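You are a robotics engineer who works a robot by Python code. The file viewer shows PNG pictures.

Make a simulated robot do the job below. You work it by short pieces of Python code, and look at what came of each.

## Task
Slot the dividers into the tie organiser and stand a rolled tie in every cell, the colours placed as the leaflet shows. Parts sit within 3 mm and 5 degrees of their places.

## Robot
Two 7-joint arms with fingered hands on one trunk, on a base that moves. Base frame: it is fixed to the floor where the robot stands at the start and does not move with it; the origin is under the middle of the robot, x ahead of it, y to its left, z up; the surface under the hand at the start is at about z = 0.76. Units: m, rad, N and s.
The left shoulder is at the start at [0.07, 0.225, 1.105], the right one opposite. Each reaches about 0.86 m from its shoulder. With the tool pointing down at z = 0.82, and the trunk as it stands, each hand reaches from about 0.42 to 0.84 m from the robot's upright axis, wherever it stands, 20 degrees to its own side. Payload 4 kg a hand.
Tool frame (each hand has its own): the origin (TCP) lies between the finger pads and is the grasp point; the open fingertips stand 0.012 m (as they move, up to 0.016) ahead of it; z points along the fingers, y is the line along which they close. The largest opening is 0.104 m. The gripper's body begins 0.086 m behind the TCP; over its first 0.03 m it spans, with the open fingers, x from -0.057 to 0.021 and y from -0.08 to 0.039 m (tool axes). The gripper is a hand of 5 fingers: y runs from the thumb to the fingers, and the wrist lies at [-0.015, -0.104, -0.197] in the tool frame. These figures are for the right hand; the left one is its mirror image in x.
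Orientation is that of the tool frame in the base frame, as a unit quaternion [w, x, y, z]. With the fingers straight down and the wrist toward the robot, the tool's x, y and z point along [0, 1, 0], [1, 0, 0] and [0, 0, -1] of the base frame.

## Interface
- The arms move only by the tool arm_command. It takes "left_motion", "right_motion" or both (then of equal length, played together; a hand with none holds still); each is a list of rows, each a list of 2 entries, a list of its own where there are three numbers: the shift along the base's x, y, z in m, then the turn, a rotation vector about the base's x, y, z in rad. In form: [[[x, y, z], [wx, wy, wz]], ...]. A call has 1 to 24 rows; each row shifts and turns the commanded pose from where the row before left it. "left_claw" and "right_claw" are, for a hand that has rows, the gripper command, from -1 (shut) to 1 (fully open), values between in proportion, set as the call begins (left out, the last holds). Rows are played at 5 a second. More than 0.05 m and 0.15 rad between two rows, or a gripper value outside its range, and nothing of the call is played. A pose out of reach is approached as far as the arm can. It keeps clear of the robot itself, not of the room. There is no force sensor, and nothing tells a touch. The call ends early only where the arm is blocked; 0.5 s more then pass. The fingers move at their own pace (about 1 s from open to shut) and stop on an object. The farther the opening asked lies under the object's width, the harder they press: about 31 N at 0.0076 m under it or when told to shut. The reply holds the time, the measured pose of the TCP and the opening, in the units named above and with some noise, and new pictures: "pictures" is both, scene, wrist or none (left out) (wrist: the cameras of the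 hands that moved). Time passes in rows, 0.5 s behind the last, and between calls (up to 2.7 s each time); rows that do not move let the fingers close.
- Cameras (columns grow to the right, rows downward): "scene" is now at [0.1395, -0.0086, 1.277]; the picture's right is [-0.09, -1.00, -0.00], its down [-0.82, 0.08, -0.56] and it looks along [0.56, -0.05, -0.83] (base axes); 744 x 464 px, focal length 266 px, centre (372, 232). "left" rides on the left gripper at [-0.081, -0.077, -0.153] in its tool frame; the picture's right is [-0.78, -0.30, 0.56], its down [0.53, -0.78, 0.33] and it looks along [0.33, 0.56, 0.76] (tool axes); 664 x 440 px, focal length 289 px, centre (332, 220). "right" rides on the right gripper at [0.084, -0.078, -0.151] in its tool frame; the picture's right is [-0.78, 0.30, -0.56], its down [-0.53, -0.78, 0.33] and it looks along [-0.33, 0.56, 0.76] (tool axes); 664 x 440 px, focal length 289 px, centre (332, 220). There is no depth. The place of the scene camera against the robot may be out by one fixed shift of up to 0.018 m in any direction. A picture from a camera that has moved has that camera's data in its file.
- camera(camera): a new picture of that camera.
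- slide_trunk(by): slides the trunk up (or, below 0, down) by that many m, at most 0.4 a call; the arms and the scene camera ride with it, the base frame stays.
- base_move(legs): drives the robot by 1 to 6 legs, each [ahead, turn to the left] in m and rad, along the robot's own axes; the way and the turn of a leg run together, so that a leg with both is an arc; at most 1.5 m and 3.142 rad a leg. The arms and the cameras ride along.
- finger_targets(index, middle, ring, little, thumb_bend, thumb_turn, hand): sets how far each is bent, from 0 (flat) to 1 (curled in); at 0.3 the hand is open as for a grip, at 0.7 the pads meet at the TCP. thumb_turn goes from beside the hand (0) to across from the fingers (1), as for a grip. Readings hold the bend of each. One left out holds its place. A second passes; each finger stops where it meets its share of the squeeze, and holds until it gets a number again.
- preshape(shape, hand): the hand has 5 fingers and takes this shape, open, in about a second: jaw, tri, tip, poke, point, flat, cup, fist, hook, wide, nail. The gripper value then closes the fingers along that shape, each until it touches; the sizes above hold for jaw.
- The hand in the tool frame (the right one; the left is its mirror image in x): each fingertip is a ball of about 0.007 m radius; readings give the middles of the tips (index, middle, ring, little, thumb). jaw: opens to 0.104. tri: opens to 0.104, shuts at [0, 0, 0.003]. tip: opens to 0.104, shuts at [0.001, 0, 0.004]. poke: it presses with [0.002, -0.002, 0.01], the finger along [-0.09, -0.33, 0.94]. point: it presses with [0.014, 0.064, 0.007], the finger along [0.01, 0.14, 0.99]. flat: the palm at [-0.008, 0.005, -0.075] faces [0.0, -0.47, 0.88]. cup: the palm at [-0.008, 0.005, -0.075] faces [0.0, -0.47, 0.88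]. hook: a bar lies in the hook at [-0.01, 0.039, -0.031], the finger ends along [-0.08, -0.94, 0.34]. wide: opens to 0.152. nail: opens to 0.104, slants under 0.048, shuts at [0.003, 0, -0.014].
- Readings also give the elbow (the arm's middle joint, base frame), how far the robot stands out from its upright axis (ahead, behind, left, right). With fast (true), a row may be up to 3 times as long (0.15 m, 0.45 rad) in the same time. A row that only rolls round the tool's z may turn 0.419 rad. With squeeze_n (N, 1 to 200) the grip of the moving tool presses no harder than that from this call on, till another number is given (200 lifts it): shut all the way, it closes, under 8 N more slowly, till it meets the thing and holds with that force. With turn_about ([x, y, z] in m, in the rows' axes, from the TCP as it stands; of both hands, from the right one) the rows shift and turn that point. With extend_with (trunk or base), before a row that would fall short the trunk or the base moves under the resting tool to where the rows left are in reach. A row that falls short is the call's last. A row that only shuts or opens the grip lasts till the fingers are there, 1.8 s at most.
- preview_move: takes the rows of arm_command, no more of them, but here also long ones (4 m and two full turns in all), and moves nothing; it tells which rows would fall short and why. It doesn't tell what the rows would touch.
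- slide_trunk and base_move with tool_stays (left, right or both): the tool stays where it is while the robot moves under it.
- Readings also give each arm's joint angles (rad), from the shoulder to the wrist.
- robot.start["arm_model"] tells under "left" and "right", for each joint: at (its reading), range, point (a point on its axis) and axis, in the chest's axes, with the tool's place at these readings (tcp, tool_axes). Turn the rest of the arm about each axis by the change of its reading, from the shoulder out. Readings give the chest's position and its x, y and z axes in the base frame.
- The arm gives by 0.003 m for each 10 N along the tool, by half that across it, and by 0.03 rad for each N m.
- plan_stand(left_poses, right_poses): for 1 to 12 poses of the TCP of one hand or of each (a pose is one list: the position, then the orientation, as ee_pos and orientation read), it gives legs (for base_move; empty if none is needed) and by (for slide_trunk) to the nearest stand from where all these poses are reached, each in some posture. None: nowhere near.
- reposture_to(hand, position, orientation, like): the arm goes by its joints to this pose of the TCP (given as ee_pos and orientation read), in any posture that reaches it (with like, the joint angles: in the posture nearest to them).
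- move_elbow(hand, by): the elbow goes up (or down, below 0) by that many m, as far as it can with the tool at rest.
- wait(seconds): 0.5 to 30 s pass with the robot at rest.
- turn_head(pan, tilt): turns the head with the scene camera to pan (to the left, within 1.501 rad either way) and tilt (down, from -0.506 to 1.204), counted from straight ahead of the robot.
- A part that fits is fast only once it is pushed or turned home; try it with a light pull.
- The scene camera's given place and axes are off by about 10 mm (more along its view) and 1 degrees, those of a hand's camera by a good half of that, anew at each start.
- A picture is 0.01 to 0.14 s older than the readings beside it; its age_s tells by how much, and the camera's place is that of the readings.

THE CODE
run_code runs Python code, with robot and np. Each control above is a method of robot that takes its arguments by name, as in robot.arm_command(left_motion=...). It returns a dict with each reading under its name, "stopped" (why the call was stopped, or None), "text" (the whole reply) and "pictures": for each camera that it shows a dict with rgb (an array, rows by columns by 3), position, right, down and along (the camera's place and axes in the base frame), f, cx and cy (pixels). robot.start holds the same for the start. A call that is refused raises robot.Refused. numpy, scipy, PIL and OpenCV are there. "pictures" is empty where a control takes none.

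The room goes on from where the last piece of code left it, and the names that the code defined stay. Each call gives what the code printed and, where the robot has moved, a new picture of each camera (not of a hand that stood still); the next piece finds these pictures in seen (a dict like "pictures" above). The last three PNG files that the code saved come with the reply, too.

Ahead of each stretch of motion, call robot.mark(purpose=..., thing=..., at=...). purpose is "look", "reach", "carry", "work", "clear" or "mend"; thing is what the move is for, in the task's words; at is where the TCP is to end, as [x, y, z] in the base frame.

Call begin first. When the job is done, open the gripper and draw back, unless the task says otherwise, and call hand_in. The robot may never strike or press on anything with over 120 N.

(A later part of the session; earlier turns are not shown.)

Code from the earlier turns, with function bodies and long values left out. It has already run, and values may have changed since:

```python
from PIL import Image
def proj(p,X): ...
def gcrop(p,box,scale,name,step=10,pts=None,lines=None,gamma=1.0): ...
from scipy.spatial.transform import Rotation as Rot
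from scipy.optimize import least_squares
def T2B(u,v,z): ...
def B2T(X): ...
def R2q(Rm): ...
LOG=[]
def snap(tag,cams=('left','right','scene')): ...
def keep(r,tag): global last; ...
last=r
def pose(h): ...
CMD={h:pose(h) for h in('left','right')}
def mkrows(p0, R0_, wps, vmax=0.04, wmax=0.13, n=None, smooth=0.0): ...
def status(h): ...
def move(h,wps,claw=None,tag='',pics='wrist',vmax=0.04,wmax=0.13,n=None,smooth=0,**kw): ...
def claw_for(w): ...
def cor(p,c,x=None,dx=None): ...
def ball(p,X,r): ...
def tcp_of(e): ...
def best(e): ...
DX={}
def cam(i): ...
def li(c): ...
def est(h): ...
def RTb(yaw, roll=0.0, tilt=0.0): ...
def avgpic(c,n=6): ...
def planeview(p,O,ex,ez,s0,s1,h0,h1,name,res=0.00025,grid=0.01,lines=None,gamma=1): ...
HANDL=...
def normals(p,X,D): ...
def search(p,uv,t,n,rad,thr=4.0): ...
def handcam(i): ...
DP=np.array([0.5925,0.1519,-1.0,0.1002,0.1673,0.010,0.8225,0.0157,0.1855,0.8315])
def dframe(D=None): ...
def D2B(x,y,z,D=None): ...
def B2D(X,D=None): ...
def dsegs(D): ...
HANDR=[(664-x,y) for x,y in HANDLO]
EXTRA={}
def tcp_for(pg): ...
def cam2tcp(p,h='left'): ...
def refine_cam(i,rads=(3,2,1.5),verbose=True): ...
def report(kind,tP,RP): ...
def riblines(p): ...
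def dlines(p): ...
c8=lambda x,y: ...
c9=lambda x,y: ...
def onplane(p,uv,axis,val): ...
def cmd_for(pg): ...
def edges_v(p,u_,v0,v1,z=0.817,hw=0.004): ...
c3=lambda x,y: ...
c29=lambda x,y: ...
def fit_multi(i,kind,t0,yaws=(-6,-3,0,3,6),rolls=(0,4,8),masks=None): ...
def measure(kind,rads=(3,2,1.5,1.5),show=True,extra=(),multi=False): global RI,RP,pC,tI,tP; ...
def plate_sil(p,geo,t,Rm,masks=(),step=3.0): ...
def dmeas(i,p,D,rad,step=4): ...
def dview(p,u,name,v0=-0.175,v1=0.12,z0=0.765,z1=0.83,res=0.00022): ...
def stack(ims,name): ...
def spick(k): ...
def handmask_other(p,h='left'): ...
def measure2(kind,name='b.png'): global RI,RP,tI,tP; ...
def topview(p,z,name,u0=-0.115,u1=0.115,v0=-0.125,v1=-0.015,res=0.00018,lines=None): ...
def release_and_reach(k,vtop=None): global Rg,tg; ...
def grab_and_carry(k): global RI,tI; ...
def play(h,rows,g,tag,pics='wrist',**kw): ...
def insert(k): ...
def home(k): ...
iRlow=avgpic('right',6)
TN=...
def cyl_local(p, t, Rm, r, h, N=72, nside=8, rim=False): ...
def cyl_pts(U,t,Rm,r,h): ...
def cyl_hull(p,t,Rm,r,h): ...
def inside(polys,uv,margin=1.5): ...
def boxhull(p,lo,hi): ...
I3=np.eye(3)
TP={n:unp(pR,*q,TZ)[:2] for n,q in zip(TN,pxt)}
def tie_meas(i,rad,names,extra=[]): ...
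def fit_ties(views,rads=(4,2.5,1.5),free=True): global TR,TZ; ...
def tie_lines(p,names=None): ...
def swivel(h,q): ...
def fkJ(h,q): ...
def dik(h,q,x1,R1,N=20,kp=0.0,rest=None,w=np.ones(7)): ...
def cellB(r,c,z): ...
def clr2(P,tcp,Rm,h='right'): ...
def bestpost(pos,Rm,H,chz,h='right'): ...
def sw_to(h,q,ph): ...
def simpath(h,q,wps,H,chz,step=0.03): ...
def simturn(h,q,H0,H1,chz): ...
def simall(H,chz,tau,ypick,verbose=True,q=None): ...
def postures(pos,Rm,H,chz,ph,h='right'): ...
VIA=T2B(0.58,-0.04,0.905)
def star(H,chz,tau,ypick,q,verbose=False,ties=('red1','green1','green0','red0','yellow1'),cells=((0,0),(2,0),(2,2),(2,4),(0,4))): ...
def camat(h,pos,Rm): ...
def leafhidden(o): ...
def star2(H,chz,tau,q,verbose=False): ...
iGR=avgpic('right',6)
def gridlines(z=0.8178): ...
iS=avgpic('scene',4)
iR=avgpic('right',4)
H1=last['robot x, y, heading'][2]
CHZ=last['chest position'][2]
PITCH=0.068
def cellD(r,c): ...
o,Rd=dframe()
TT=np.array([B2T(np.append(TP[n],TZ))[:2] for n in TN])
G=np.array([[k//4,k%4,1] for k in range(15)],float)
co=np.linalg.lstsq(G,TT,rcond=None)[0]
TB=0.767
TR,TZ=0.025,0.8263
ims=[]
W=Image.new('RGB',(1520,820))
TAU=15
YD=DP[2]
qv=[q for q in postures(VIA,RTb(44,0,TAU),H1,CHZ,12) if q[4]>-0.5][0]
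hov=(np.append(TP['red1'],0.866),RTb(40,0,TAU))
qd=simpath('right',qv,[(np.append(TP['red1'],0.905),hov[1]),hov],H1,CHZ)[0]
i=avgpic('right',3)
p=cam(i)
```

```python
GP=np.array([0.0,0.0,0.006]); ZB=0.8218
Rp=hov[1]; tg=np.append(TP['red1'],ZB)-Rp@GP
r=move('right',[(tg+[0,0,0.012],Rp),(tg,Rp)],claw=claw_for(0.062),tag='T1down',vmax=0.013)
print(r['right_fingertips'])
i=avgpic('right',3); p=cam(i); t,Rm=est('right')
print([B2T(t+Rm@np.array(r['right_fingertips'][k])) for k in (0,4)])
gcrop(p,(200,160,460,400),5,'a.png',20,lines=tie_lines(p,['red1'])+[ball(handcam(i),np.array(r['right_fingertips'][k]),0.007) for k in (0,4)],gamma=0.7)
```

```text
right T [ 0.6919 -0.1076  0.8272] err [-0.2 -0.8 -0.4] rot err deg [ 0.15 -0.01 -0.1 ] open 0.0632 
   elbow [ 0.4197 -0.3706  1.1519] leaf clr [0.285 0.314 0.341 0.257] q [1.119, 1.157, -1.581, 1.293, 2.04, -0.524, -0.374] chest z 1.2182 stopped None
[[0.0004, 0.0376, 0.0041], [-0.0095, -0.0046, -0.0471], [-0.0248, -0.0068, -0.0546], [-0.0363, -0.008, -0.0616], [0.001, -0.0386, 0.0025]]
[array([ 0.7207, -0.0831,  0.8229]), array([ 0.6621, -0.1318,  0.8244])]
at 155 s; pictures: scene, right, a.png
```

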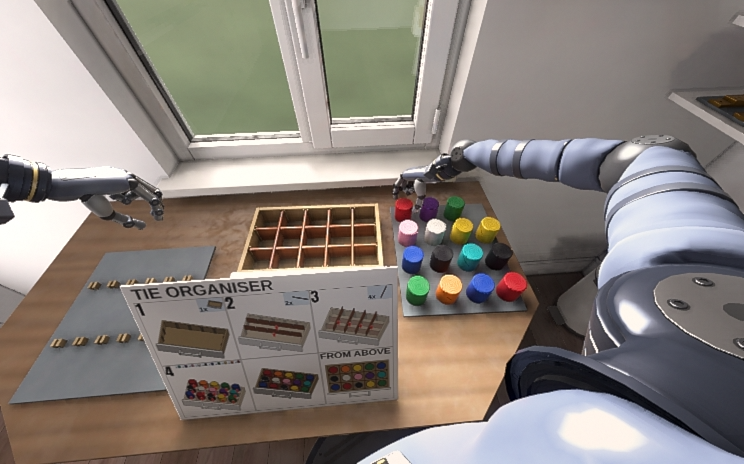

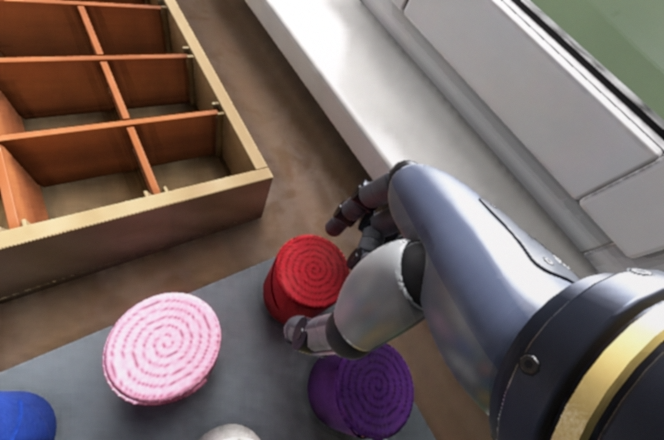

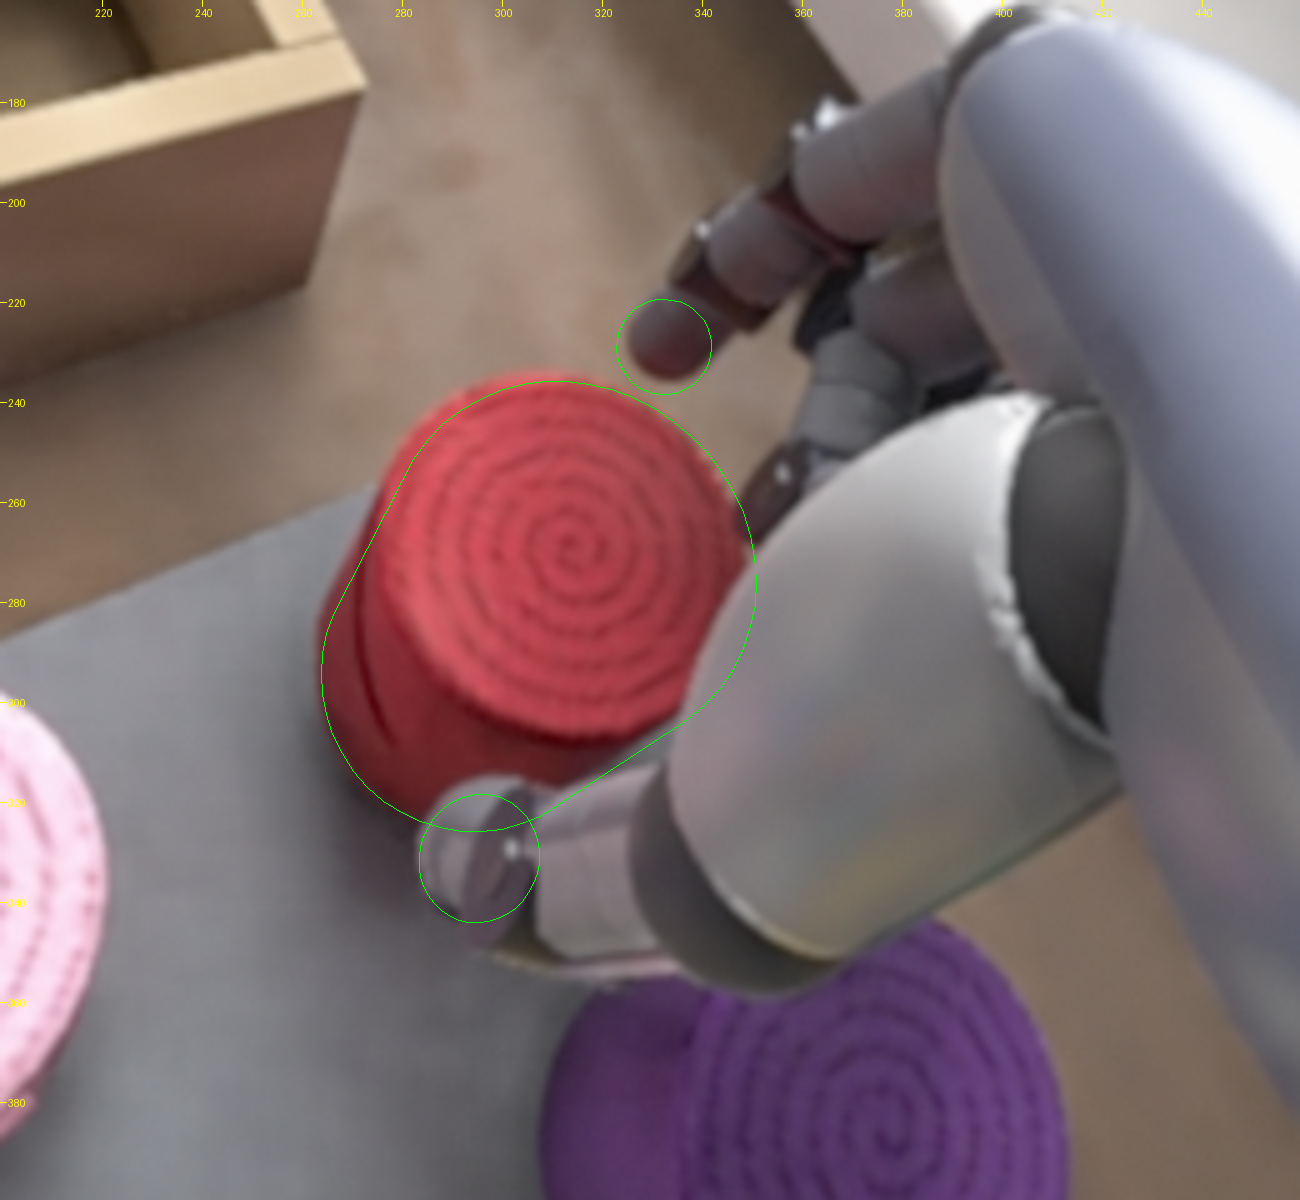

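```python
iD=li('right'); iH=iD-1
print([(k,LOG[k]['tag'],LOG[k]['cam']) for k in range(len(LOG)-4,len(LOG))])
HANDT=np.array([(280,330),(284,316),(296,310),(312,312),(330,306),(333,296),(341,279),(344,266),(350,250),(354,238),(345,236),(333,239),(322,232),(323,218),(336,200),(358,178),(388,168),(405,157),(440,162),(664,270),(664,440),(490,440),(420,325),(385,348),(355,362),(300,358),(286,348)],float)
def fit_cyl(views,t,Rm,rads=(4,2.5,1.5),sig=(0.005,0.005,0.005,0.05),rim=False,verbose=True,h=None,r=None):
    # views: (p,masks,w). t: top centre; returns t,Rm
    t0,R0_=t.copy(),Rm.copy(); h=h or TZ-TB; r=r or TR
    for rad in rads:
        M=[]
        for p,masks,w in views:
            U,D=cyl_local(p,t,Rm,r,h,N=96,nside=12,rim=rim); X=cyl_pts(U,t,Rm,r,h); uv,tt,nn=normals(p,X,D@Rm.T)
            m_,ok=search(p,uv,tt,nn,rad); ok&=~inside(masks,uv,1.5); M.append((p,U[ok],m_[ok],nn[ok],w))
        def f(x):
            R_=Rot.from_rotvec(Rm@np.array([x[3],x[4],0])).as_matrix()@Rm; t_=t+x[:3]
            return np.concatenate([w*((proj(p,cyl_pts(U,t_,R_,r,h))-m_)*nn).sum(1) for p,U,m_,nn,w in M if len(U)]+[(t_-t0)/np.array(sig[:3])*0.5,(R_[:,2]-R0_[:,2])/sig[3]*0.5])
        res=least_squares(f,np.zeros(5),loss='cauchy',f_scale=max(0.4,rad/4),x_scale=[1e-3]*3+[1e-2]*2)
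        x=res.x; t=t+x[:3]; Rm=Rot.from_rotvec(Rm@np.array([x[3],x[4],0])).as_matrix()@Rm
    sd=np.sqrt(np.diag(np.linalg.inv(res.jac.T@res.jac)))*0.5
    if verbose: print('n',[len(m[1]) for m in M],'med',np.median(np.abs(res.fun)).round(2),'sd mm',(sd[:3]*1000).round(2),'deg',np.degrees(sd[3:]).round(2))
    return t,Rm
def cyl_lines(p,t,Rm,r=None,h=None):
    r=r or TR; h=h or TZ-TB; H_=cyl_hull(p,t,Rm,r,h); an=np.linspace(0,2*np.pi,49)
    return [[tuple(q) for q in np.vstack([H_,H_[:1]])],[tuple(q) for q in proj(p,cyl_pts(np.array([[np.cos(a),np.sin(a),0] for a in an]),t,Rm,r,h))]]
iH=[k for k in range(len(LOG)) if LOG[k]['tag']=='T1hover'][-1]
EXTRA[iD]=[HANDT]; pD=refine_cam(iD); pH=refine_cam(iH)
t,Rm=fit_cyl([(pD,[HANDT],1),(pH,[HANDR],1),(cam(77),[],1)][:2],np.append(TP['red1'],TZ),I3,sig=(0.005,0.005,0.003,0.002)); print(B2T(t),B2T(np.append(TP['red1'],TZ)))
tT,RT_=cam2tcp(pD,'right'); print('tcp seen-cmd',B2T(tT-CMD['right'][0])*1000,'tie top in tool',RT_.T@(t-tT)*1000,'grip axis point',RT_.T@(t-[0,0,0.003]-tT)*1000)
gcrop(pD,(200,160,460,400),5,'a.png',20,lines=cyl_lines(pD,t,Rm)+dlines(pD)+[[tuple(q) for q in HANDT]],gamma=0.7)
```

```text
[(87, 'tipshape', 'right'), (88, 'tipshape', 'scene'), (89, 'T1hover', 'right'), (90, 'T1down', 'right')]
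cam shift [-0.11 -1.62  1.88] [-0.01  0.07 -0.03] {0: (54, -0.1), 2: (109, -0.08), 4: (57, 0.12), 6: (117, 0.08)}
cam shift [ 0.04 -0.84  0.43] [-0.06  0.03  0.05] {0: (68, -0.04), 2: (97, -0.07), 4: (70, 0.04), 6: (105, 0.05)}
n [71, 61] med 0.25 sd mm [0.69 0.19 1.03] deg [0.27 0.51]
[ 0.689  -0.1058  0.8287] [ 0.6911 -0.1056  0.8263]
tcp seen-cmd [ 0.3247 -3.2135  0.8225] tie top in tool [5.3347 0.0286 1.1066] grip axis point [4.5489 0.0234 4.0019]
at 155 s; pictures: a.png
```

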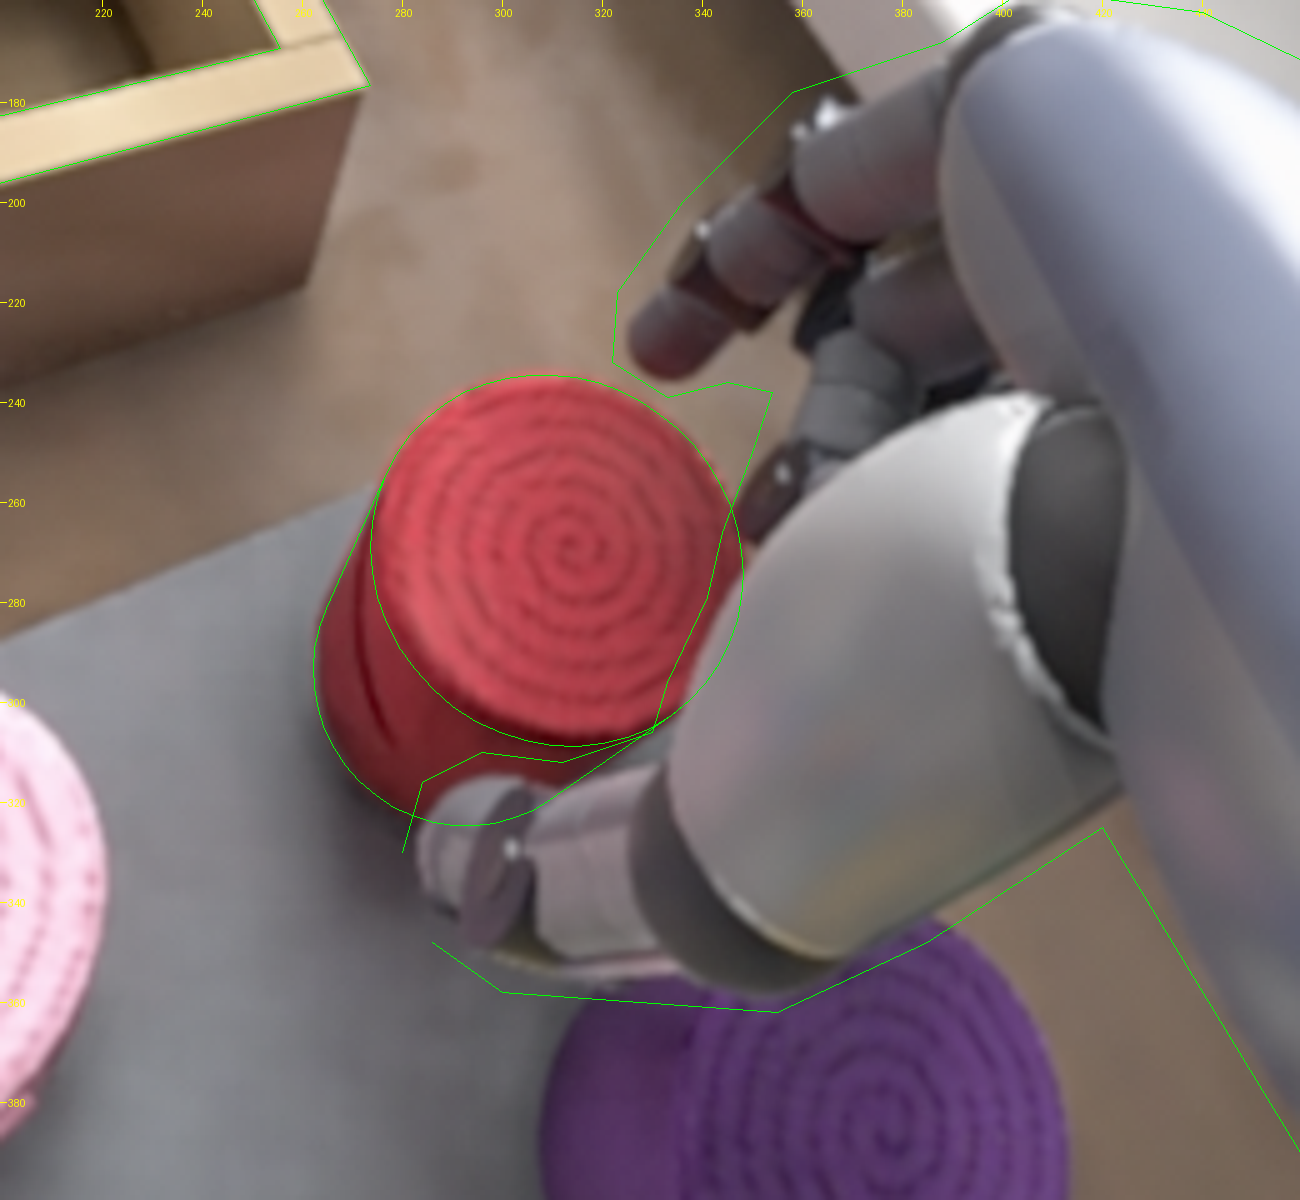

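```python
PLACED={}   # (r,c) -> top centre in base
DZ=0.8174
def gsegs():
    S=[]
    for u in (-0.034,0.034):
        for s in (-0.002,0.002):
            for c in range(5): S.append((D2B(u+s,(c-2)*PITCH-0.025,DZ),D2B(u+s,(c-2)*PITCH+0.025,DZ)))
    for v in (-0.102,-0.034,0.034,0.102):
        for s in (-0.002,0.002):
            for r_ in range(3): S.append((D2B((r_-1)*PITCH-0.025,v+s,DZ),D2B((r_-1)*PITCH+0.025,v+s,DZ)))
    return np.array(S)
GS=gsegs()
def occl(p,held=None):
    M=[cyl_hull(p,t,I3,0.0265,0.012) for t in PLACED.values()]
    if held is not None: M.append(cyl_hull(p,held[0],held[1],0.0265,max(0.012,min(0.06,held[0][2]-DZ))))
    return [m for m in M if m is not None]
def refine2(i,masks=(),held=None,rads=(3,2,1.5),verbose=True,grid=True,sig=(0.003,0.0012)):
    c=LOG[i]['cam']; dx=np.zeros(6); Sg=dsegs(DP); hand=[HANDT] if c=='right' else [HANDL] if c=='left' else []
    for rad in rads:
        p=cor(best(LOG[i]),c,None,dx); ms=list(masks)+occl(p,held); EXTRA[i]=ms+hand
        K,al,m_,n=dmeas(i,p,DP,rad,step=3); X=Sg[K,0]+al[:,None]*(Sg[K,1]-Sg[K,0]); w=np.ones(len(K))
        if grid:
            f_=np.linspace(0,1,8); Xg=(GS[:,0,None]+f_[None,:,None]*(GS[:,1]-GS[:,0])[:,None]).reshape(-1,3); Dg=np.repeat(GS[:,1]-GS[:,0],8,0)
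            front=((Xg-p['position'])@p['along'])>0.05; Xg,Dg=Xg[front],Dg[front]
            uv,tt,nn=normals(p,Xg,Dg); side=np.cross([0,0,1],Dg); side/=np.linalg.norm(side,axis=1)[:,None]
            wid=np.abs(((proj(p,Xg+0.004*side)-uv)*nn).sum(1))
            mg,ok=search(p,uv,tt,nn,min(rad,2)); ok&=(wid>3.0)&~inside(ms+hand,uv,3)
            X=np.vstack([X,Xg[ok]]); m_=np.vstack([m_,mg[ok]]); n=np.vstack([n,nn[ok]]); w=np.concatenate([w,np.full(ok.sum(),0.7)]); K=np.concatenate([K,np.full(ok.sum(),20)])
        f=lambda x:np.concatenate([w*((proj(cor(best(LOG[i]),c,None,x),X)-m_)*n).sum(1)/0.7,x/np.array([sig[0]]*3+[sig[1]]*3)])
        r=least_squares(f,dx,loss='soft_l1',x_scale=1e-3); dx=r.x
    DX[i]=dx; e=r.fun[:-6]*0.7
    if verbose: print(c,'cam shift',B2T(dx[3:]*1000).round(2),np.degrees(B2T(dx[:3])).round(2),{int(k):(int((K==k).sum()),round(float(np.median(np.abs(e[K==k]))),2)) for k in set(K)})
    return cam(i)
def glines(p): return [[tuple(q) for q in proj(p,s)] for s in GS if ((s-p['position'])@p['along']).min()>0.05]
pD=refine2(iD); pH=refine2(iH,masks=[HANDR])
for i,p in ((iD,pD),(iH,pH)):
    tT,RT_=cam2tcp(p,'right'); print('tcp seen - reading',B2T(tT-tcp_of(LOG[i])[0])*1000)
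_=snap('T1side',('left','scene')); iL=avgpic('left',6); iS2=avgpic('scene',6); pL=refine_cam(iL)
t,Rm=est('right'); tips=[t+Rm@np.array(last['right_fingertips'][k]) for k in (0,4)]
gcrop(pL,(390,0,480,60),14,'a.png',10,lines=tie_lines(pL,['red1'])+[ball(pL,x,0.007) for x in tips],gamma=0.7)
pS2=refine_cam(iS2); gcrop(pS2,(375,170,445,235),16,'b.png',10,lines=tie_lines(pS2,['red1'])+[ball(pS2,x,0.007) for x in tips],gamma=0.7)
gcrop(pD,(0,0,400,400),3,'c.png',20,lines=glines(pD)+dlines(pD)+tie_lines(pD),gamma=0.7)
```

```text
right cam shift [ 0.69 -0.73  0.27] [ 0.02  0.07 -0.02] {0: (54, 0.17), 2: (110, 0.16), 4: (57, 0.14), 6: (118, 0.14), 20: (120, 0.3)}
right cam shift [ 0.47 -0.65 -0.22] [-0.03  0.06  0.08] {0: (68, 0.1), 2: (99, 0.11), 4: (70, 0.07), 6: (106, 0.07), 20: (179, 0.3)}
tcp seen - reading [ 0.4759 -0.705   0.174 ]
tcp seen - reading [ 0.2645 -0.6341 -0.3133]
cam shift [-0.13 -0.27 -0.18] [-0.02 -0.   -0.01] {0: (56, 0.06), 1: (41, -0.12), 2: (43, 0.2), 3: (74, -0.08), 4: (59, -0.03), 5: (43, 0.07), 6: (44, -0.23), 7: (80, 0.08), 9: (3, 0.04)}
cam shift [-0.78  0.66  0.19] [ 0.07 -0.06  0.14] {0: (36, 0.14), 1: (18, 0.08), 2: (17, 0.13), 4: (38, 0.07), 5: (19, -0.02), 6: (18, -0.25), 7: (15, -1.14)}
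at 155 s; pictures: a.png, b.png, c.png
```

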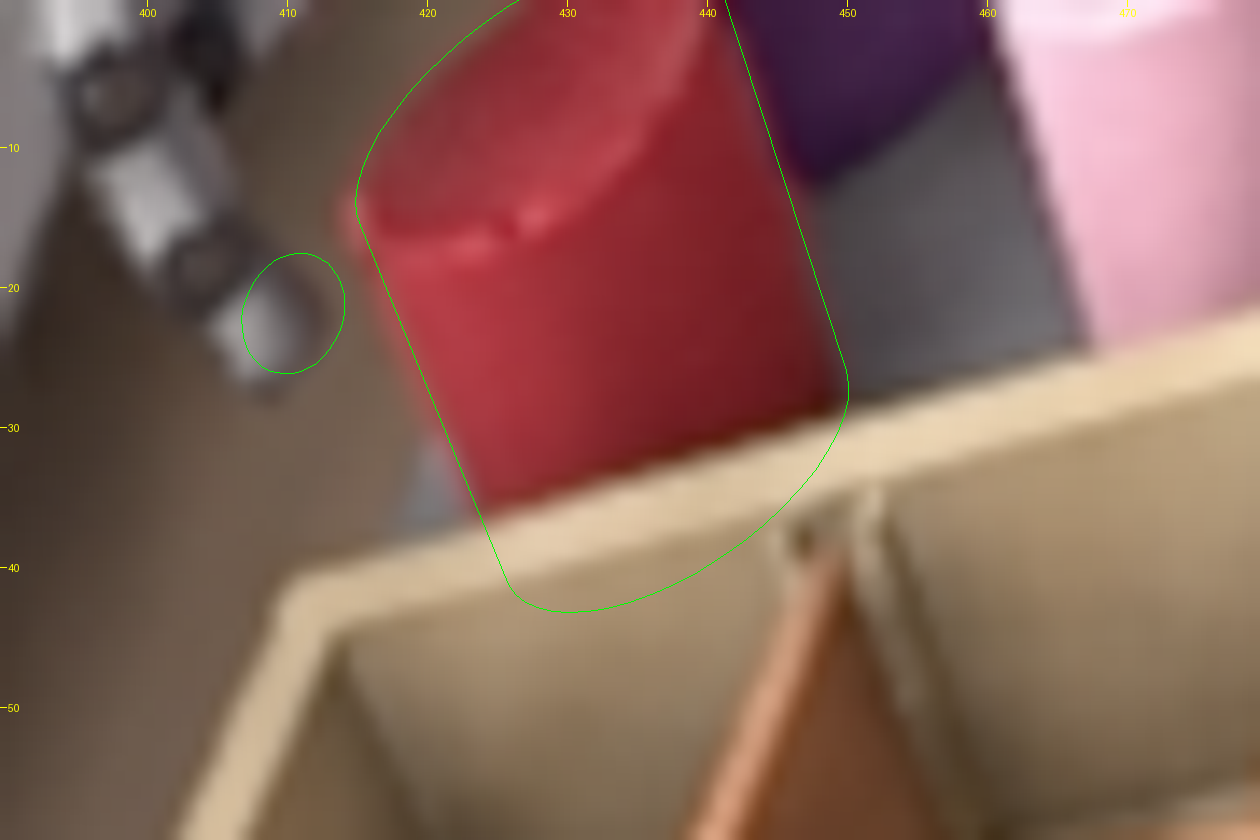

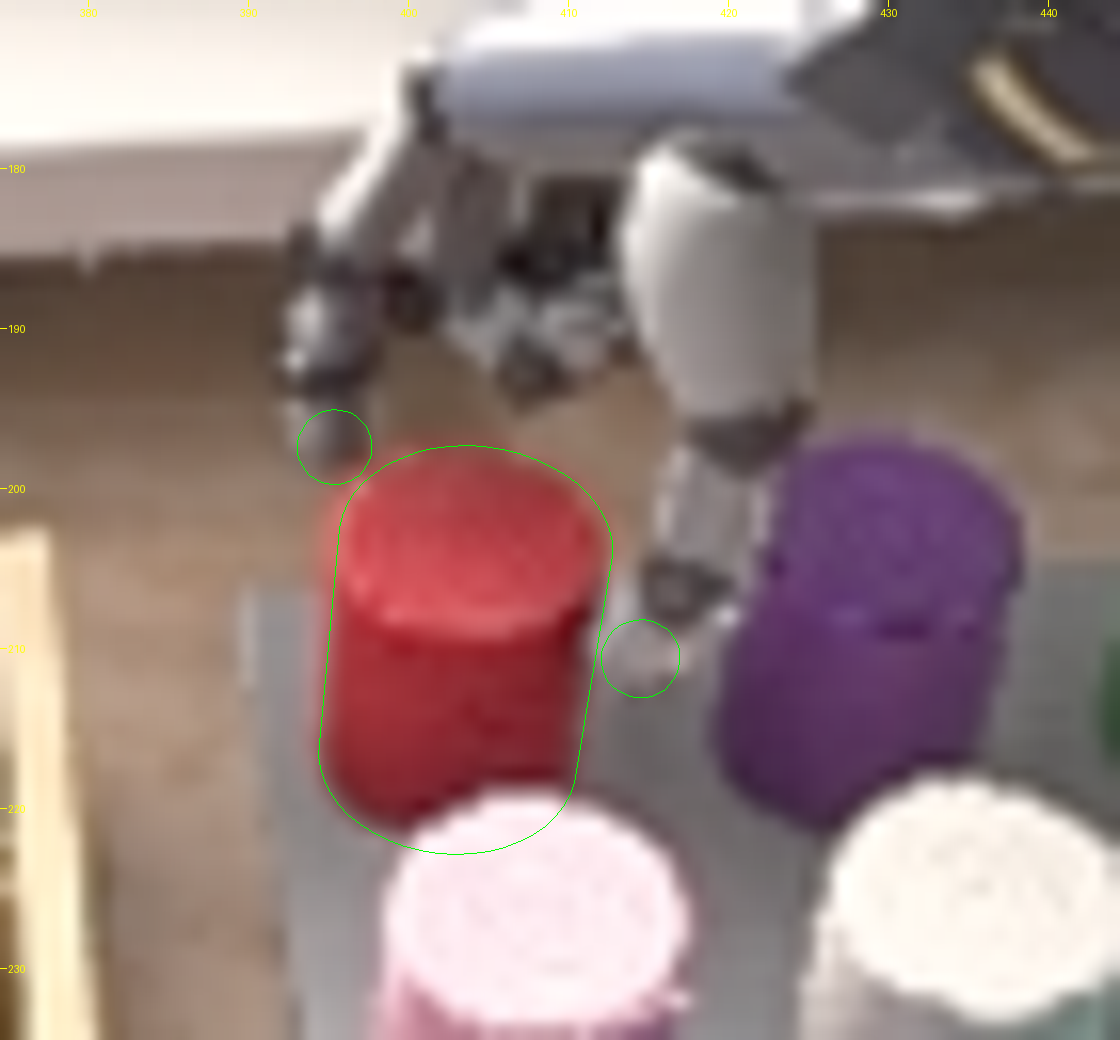

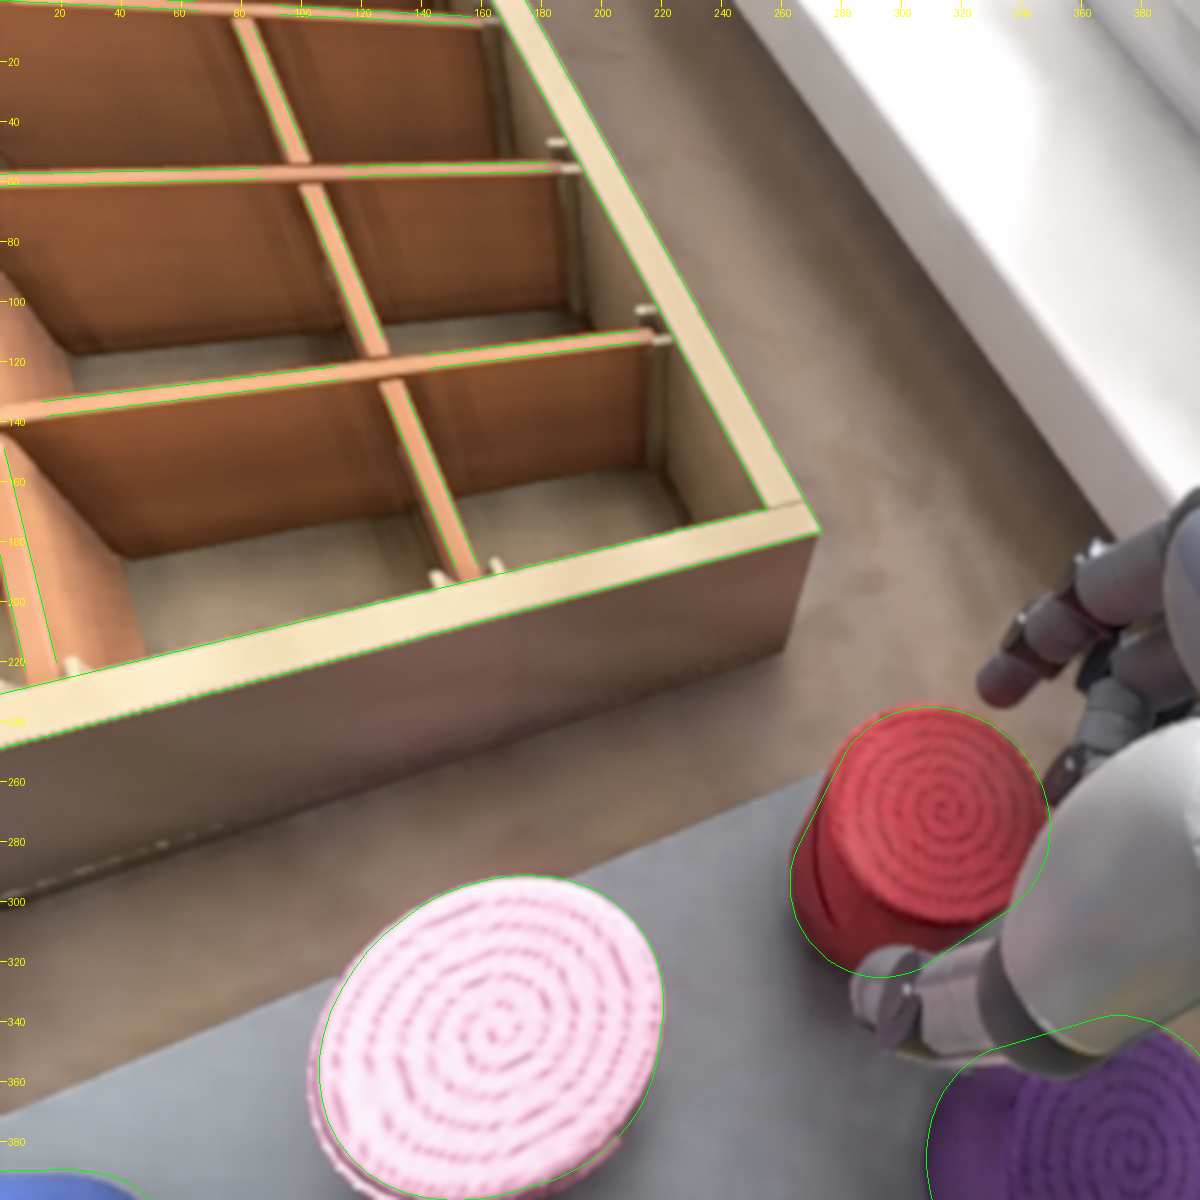

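```python
GP=np.array([0.0006,-0.0004,0.0033]); ROLL=-1.2
Rp=RTb(40,ROLL,TAU); tg=np.append(TP['red1'],ZB)-Rp@GP+T2B(-0.0002,0.0008,0)
print(B2T(tg-CMD['right'][0])*1000)
move('right',[(tg,Rp)],tag='T1adj',n=2,pics=None)
r=keep(robot.arm_command(right_motion=[[[0,0,0],[0,0,0]]],right_claw=-1,squeeze_n=8,pictures='wrist'),'T1grip'); status('right'); print(r['right_fingertips'],r['clock'])
i=avgpic('right',3); p=refine2(i); hc=handcam(i)
gcrop(p,(200,160,460,400),5,'a.png',20,lines=cyl_lines(p,np.append(TP['red1'],TZ),I3)+[ball(hc,np.array(r['right_fingertips'][k]),0.007) for k in (0,4)],gamma=0.7)
```

```text
[-0.019   1.1076 -2.7556]
right T [ 0.6935 -0.1063  0.8253] err [ 1.4 -0.6  0.5] rot err deg [-0.09  0.16  0.03] open 0.0641 
   elbow [ 0.415  -0.3714  1.1496] leaf clr [0.286 0.313 0.34  0.256] q [1.103, 1.162, -1.573, 1.302, 2.049, -0.501, -0.389] chest z 1.2182 stopped None
right T [ 0.6934 -0.1065  0.8249] err [ 1.2 -0.8  0.1] rot err deg [-0.03  0.03 -0.08] open 0.0446 
   elbow [ 0.415  -0.3714  1.1496] leaf clr [0.286 0.313 0.34  0.256] q [1.103, 1.162, -1.574, 1.302, 2.049, -0.501, -0.389] chest z 1.2182 stopped None
[[0.0007, 0.0291, 0.0036], [-0.0091, -0.0041, -0.0518], [-0.0252, -0.0067, -0.0593], [-0.036, -0.0069, -0.066], [0.0, -0.0322, 0.0029]] 157.0
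right cam shift [ 0.25 -1.31  0.03] [-0.05  0.1   0.02] {0: (54, 0.18), 2: (111, 0.16), 4: (57, 0.17), 6: (120, 0.13), 20: (118, 0.3)}
at 157 s; pictures: scene, right, a.png
```

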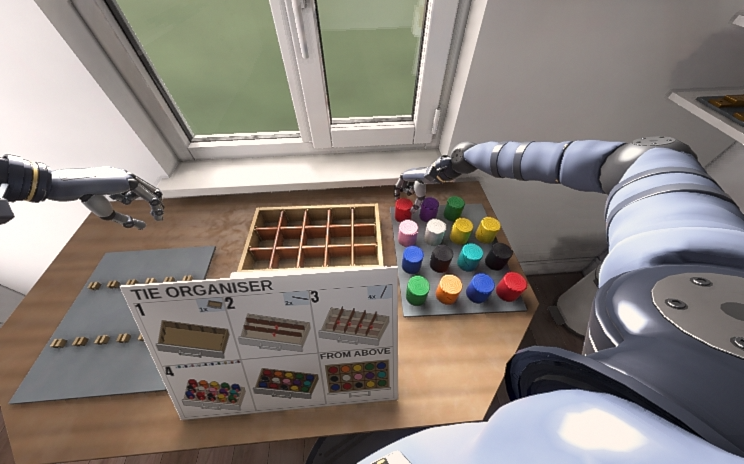

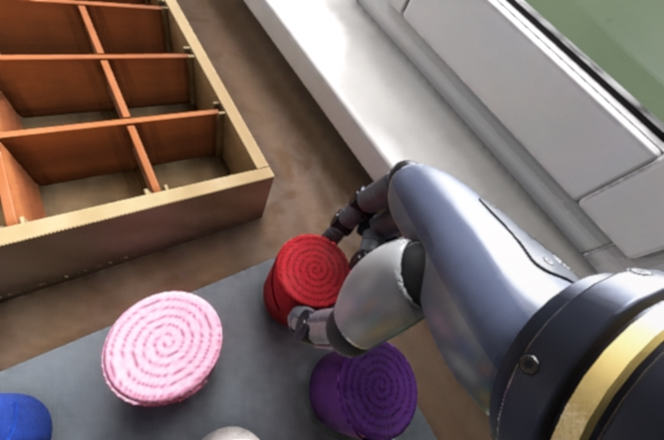

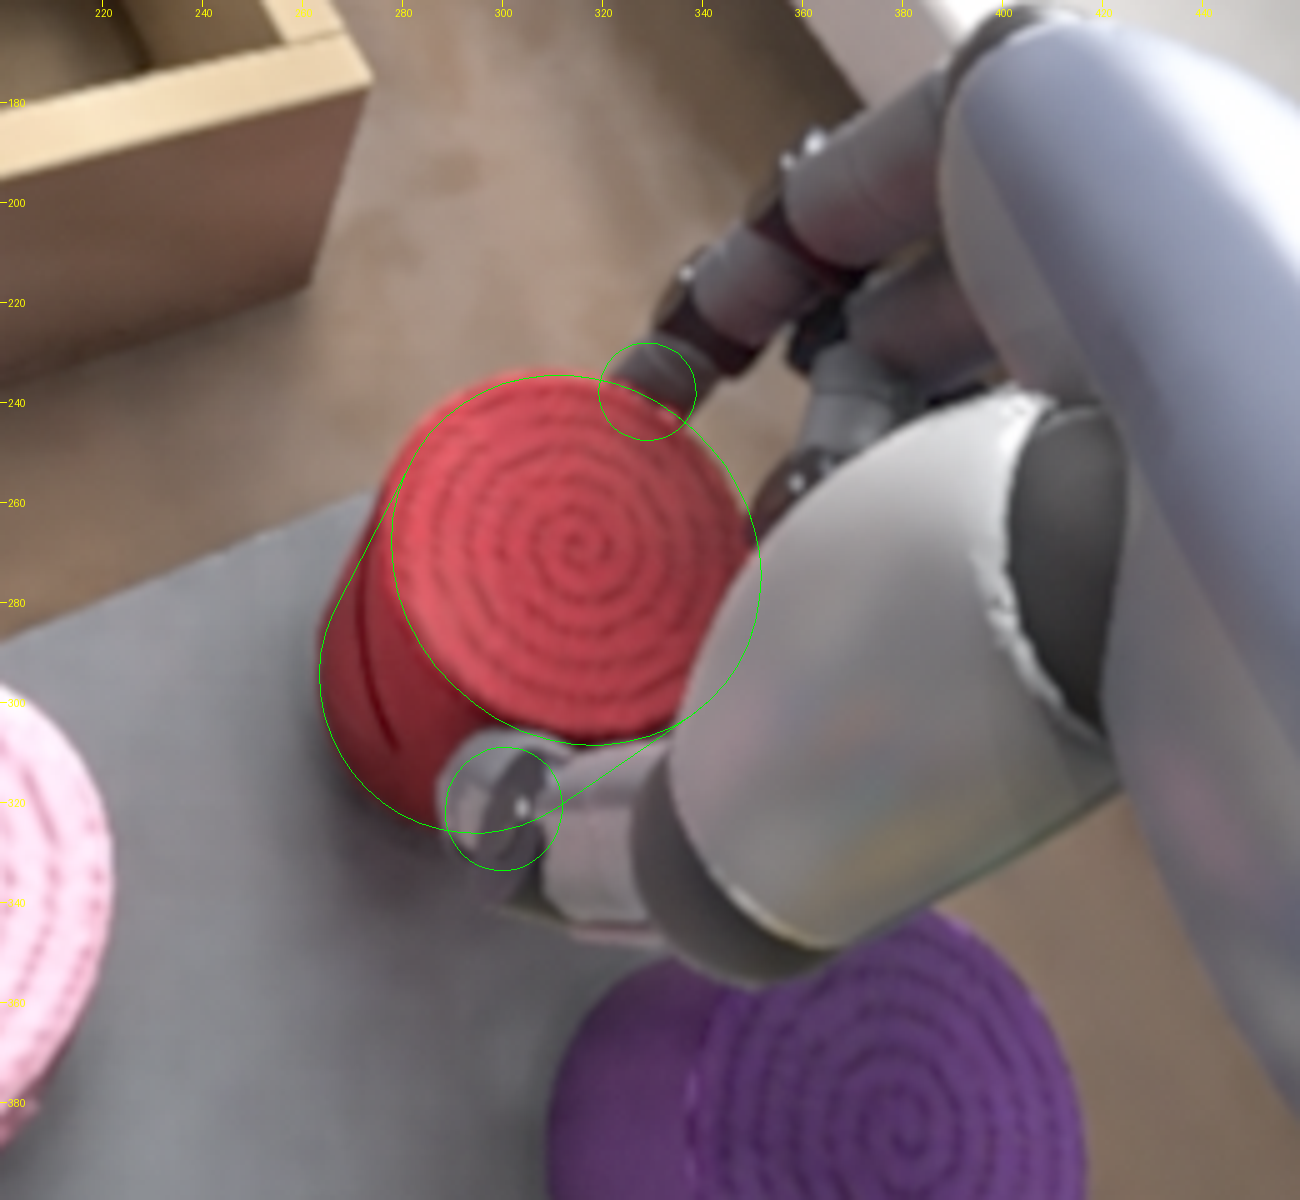

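```python
iG=li('right'); pG=cam(iG); tT,RT_=cam2tcp(pG,'right')
tI=RT_.T@(np.append(TP['red1'],TZ)-tT); RI=RT_.T@I3; print('tie top in tool',tI*1000,'seen-cmd',B2T(tT-CMD['right'][0])*1000)
ZP=TZ+0.0013
def place_pose(r_,c_,dz,yaw,off=(0,0,0)):
    Rc=RTb(yaw+YD,ROLL,TAU); return cellB(r_,c_,ZP+dz)-Rc@tI+np.array(off),Rc
g=place_pose(0,0,0.066,45); c,Rp=CMD['right']
robot.mark(purpose='carry',thing='red tie',at=place_pose(0,0,0,45)[0].tolist())
up=0.083
wps=[(c+[0,0,0.066],Rp),(c+(g[0]-c)*[0.1,0.1,0]+[0,0,up+0.005],Rp),(c+(g[0]-c)*[0.92,0.92,0]+[0,0,up+0.003],g[1]),g]
q,w,m_,q4,cd,E=simpath('right',np.array(last['right_joint angles']),wps+[place_pose(0,0,0,45)],H1,CHZ); print(q.round(2),(w*1000).round(),round(m_,2),B2T(E))
rows=mkrows(c,Rp,wps[:1],n=3)[:2]; c1=c+np.sum([r_[0] for r_ in rows],0)
rows=mkrows(c,Rp,wps,vmax=0.036,smooth=0); print(len(rows),np.round([np.linalg.norm(r_[0]) for r_ in rows],3))
t=robot.preview_move(right_motion=rows)['text']; print(t[:60])
```

```text
tie top in tool [ 3.5818  0.6331 -0.7469] seen-cmd [ 0.6549 -2.8089 -0.2015]
[ 1.25  0.22 -1.66  0.75  1.56 -0.53  0.27] [ 68.  92. 228. 168.] 0.62 [ 0.4636 -0.0778  1.114 ]
14 [0.018 0.036 0.032 0.035 0.036 0.036 0.036 0.036 0.036 0.036 0.036 0.036 0.035 0.018]
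every row is in reach
right fingertips at the last pose, as
at 157 s; pictures: scene
```

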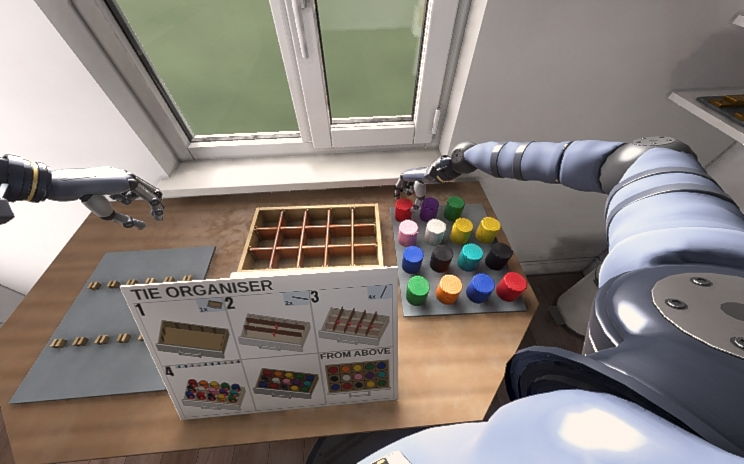

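```python
def rmask(p):
    # the right hand as another camera sees it
    t,Rm=pose('right'); f=last['right_fingertips']
    B_=[(f[0],0.009),(np.array(f[0])+[0,0.008,-0.012],0.011),([0,0.045,-0.03],0.012),([0.003,0.04,-0.052],0.012),(f[4],0.010),(np.array(f[4])+[0,-0.008,-0.018],0.012),([0,-0.042,-0.04],0.014),([-0.012,0.028,-0.033],0.012),([-0.01,0.002,-0.033],0.012),([-0.03,0.02,-0.04],0.02),([-0.02,0.01,-0.07],0.04),([-0.01,-0.035,-0.075],0.03),([-0.015,-0.04,-0.12],0.042),([-0.015,-0.075,-0.16],0.04),([-0.015,-0.104,-0.197],0.045),([0.09,-0.088,-0.163],0.028),([0.05,-0.09,-0.175],0.015)]
    M=[np.array(ball(p,t+Rm@np.array(c),r_)) for c,r_ in B_]
    W=t+Rm@np.array([-0.015,-0.104,-0.197]);E=np.array(last['right_elbow'])
    return M+[np.array(ball(p,W+(E-W)*f_,0.05)) for f_ in np.linspace(0,0.8,8)]
HANDG=np.array([(284,322),(288,308),(298,302),(312,304),(330,303),(333,296),(341,279),(344,266),(348,254),(342,246),(334,246),(320,236),(321,226),(334,206),(356,182),(388,168),(405,157),(440,162),(664,270),(664,440),(490,440),(420,325),(385,348),(355,360),(300,352),(288,340)],float)
play('right',rows,g,'T1over'); print(last['right_fingertips'])
i=avgpic('right',3); tE,RE=est('right'); held=(tE+RE@tI,RE@RI)
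pC=refine2(i,masks=[HANDG],held=held); tT,RT_=cam2tcp(pC,'right'); tP,RP=tT+RT_@tI,RT_@RI
print('seen-cmd',B2T(tT-CMD['right'][0])*1000); print('assumed top',B2D(tP)*1000,'bottom',B2D(tP-RP[:,2]*0.0593)*1000)
_=snap('T1overL',('left',)); iL=avgpic('left',4); mL=rmask(cam(iL)); pL=refine2(iL,masks=mL,held=held,grid=False)
t2,R2=fit_cyl([(pC,[HANDG],1),(pL,mL,1)],tP,RP); print('fit top',B2D(t2)*1000,'bottom',B2D(t2-R2[:,2]*0.0593)*1000)
gcrop(pC,(180,160,460,400),4.5,'a.png',20,lines=cyl_lines(pC,tP,RP)+glines(pC)+dlines(pC),gamma=0.7)
uv=proj(pL,tP); gcrop(pL,(int(uv[0])-50,int(uv[1])-45,int(uv[0])+60,int(uv[1])+65),9,'b.png',10,lines=cyl_lines(pL,tP,RP),gamma=0.7)
```

```text
right T [0.6649 0.2846 0.8933] err [0.4 0.7 1.4] rot err deg [-0.15  0.06 -0.14] open 0.0437 
   elbow [ 0.4827 -0.0986  1.1557] leaf clr [0.168 0.182 0.278 0.225] q [1.384, 0.298, -1.7, 0.92, 1.527, -0.611, 0.426] chest z 1.2189 stopped None
[[-0.0009, 0.0269, 0.0036], [-0.0088, -0.002, -0.0589], [-0.0244, -0.0038, -0.0663], [-0.0372, -0.006, -0.071], [-0.0008, -0.0322, 0.0025]]
right cam shift [-2.44 -0.52 -0.76] [ 0.04 -0.43 -0.05] {0: (31, 0.1), 1: (83, 0.07), 3: (27, 0.16), 4: (33, 0.12), 5: (85, 0.15), 20: (88, 0.23)}
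seen-cmd [-0.8471 -0.554   0.8907]
assumed top [ 67.1574 135.444  894.4754] bottom [ 67.6509 135.451  835.1775]
left cam shift [-0.25 -0.05 -0.49] [-0.05 -0.03 -0.  ] {0: (40, 0.1), 1: (41, 0.2), 2: (43, 0.17), 3: (74, 0.14), 4: (41, 0.06), 5: (43, 0.14), 6: (45, 0.12), 7: (80, 0.1), 9: (3, 0.27)}
n [59, 97] med 0.24 sd mm [0.32 0.13 0.25] deg [0.32 0.38]
fit top [ 64.8605 135.3812 895.7122] bottom [ 67.7132 136.6063 836.4935]
at 160 s; pictures: scene, right, a.png, b.png
```

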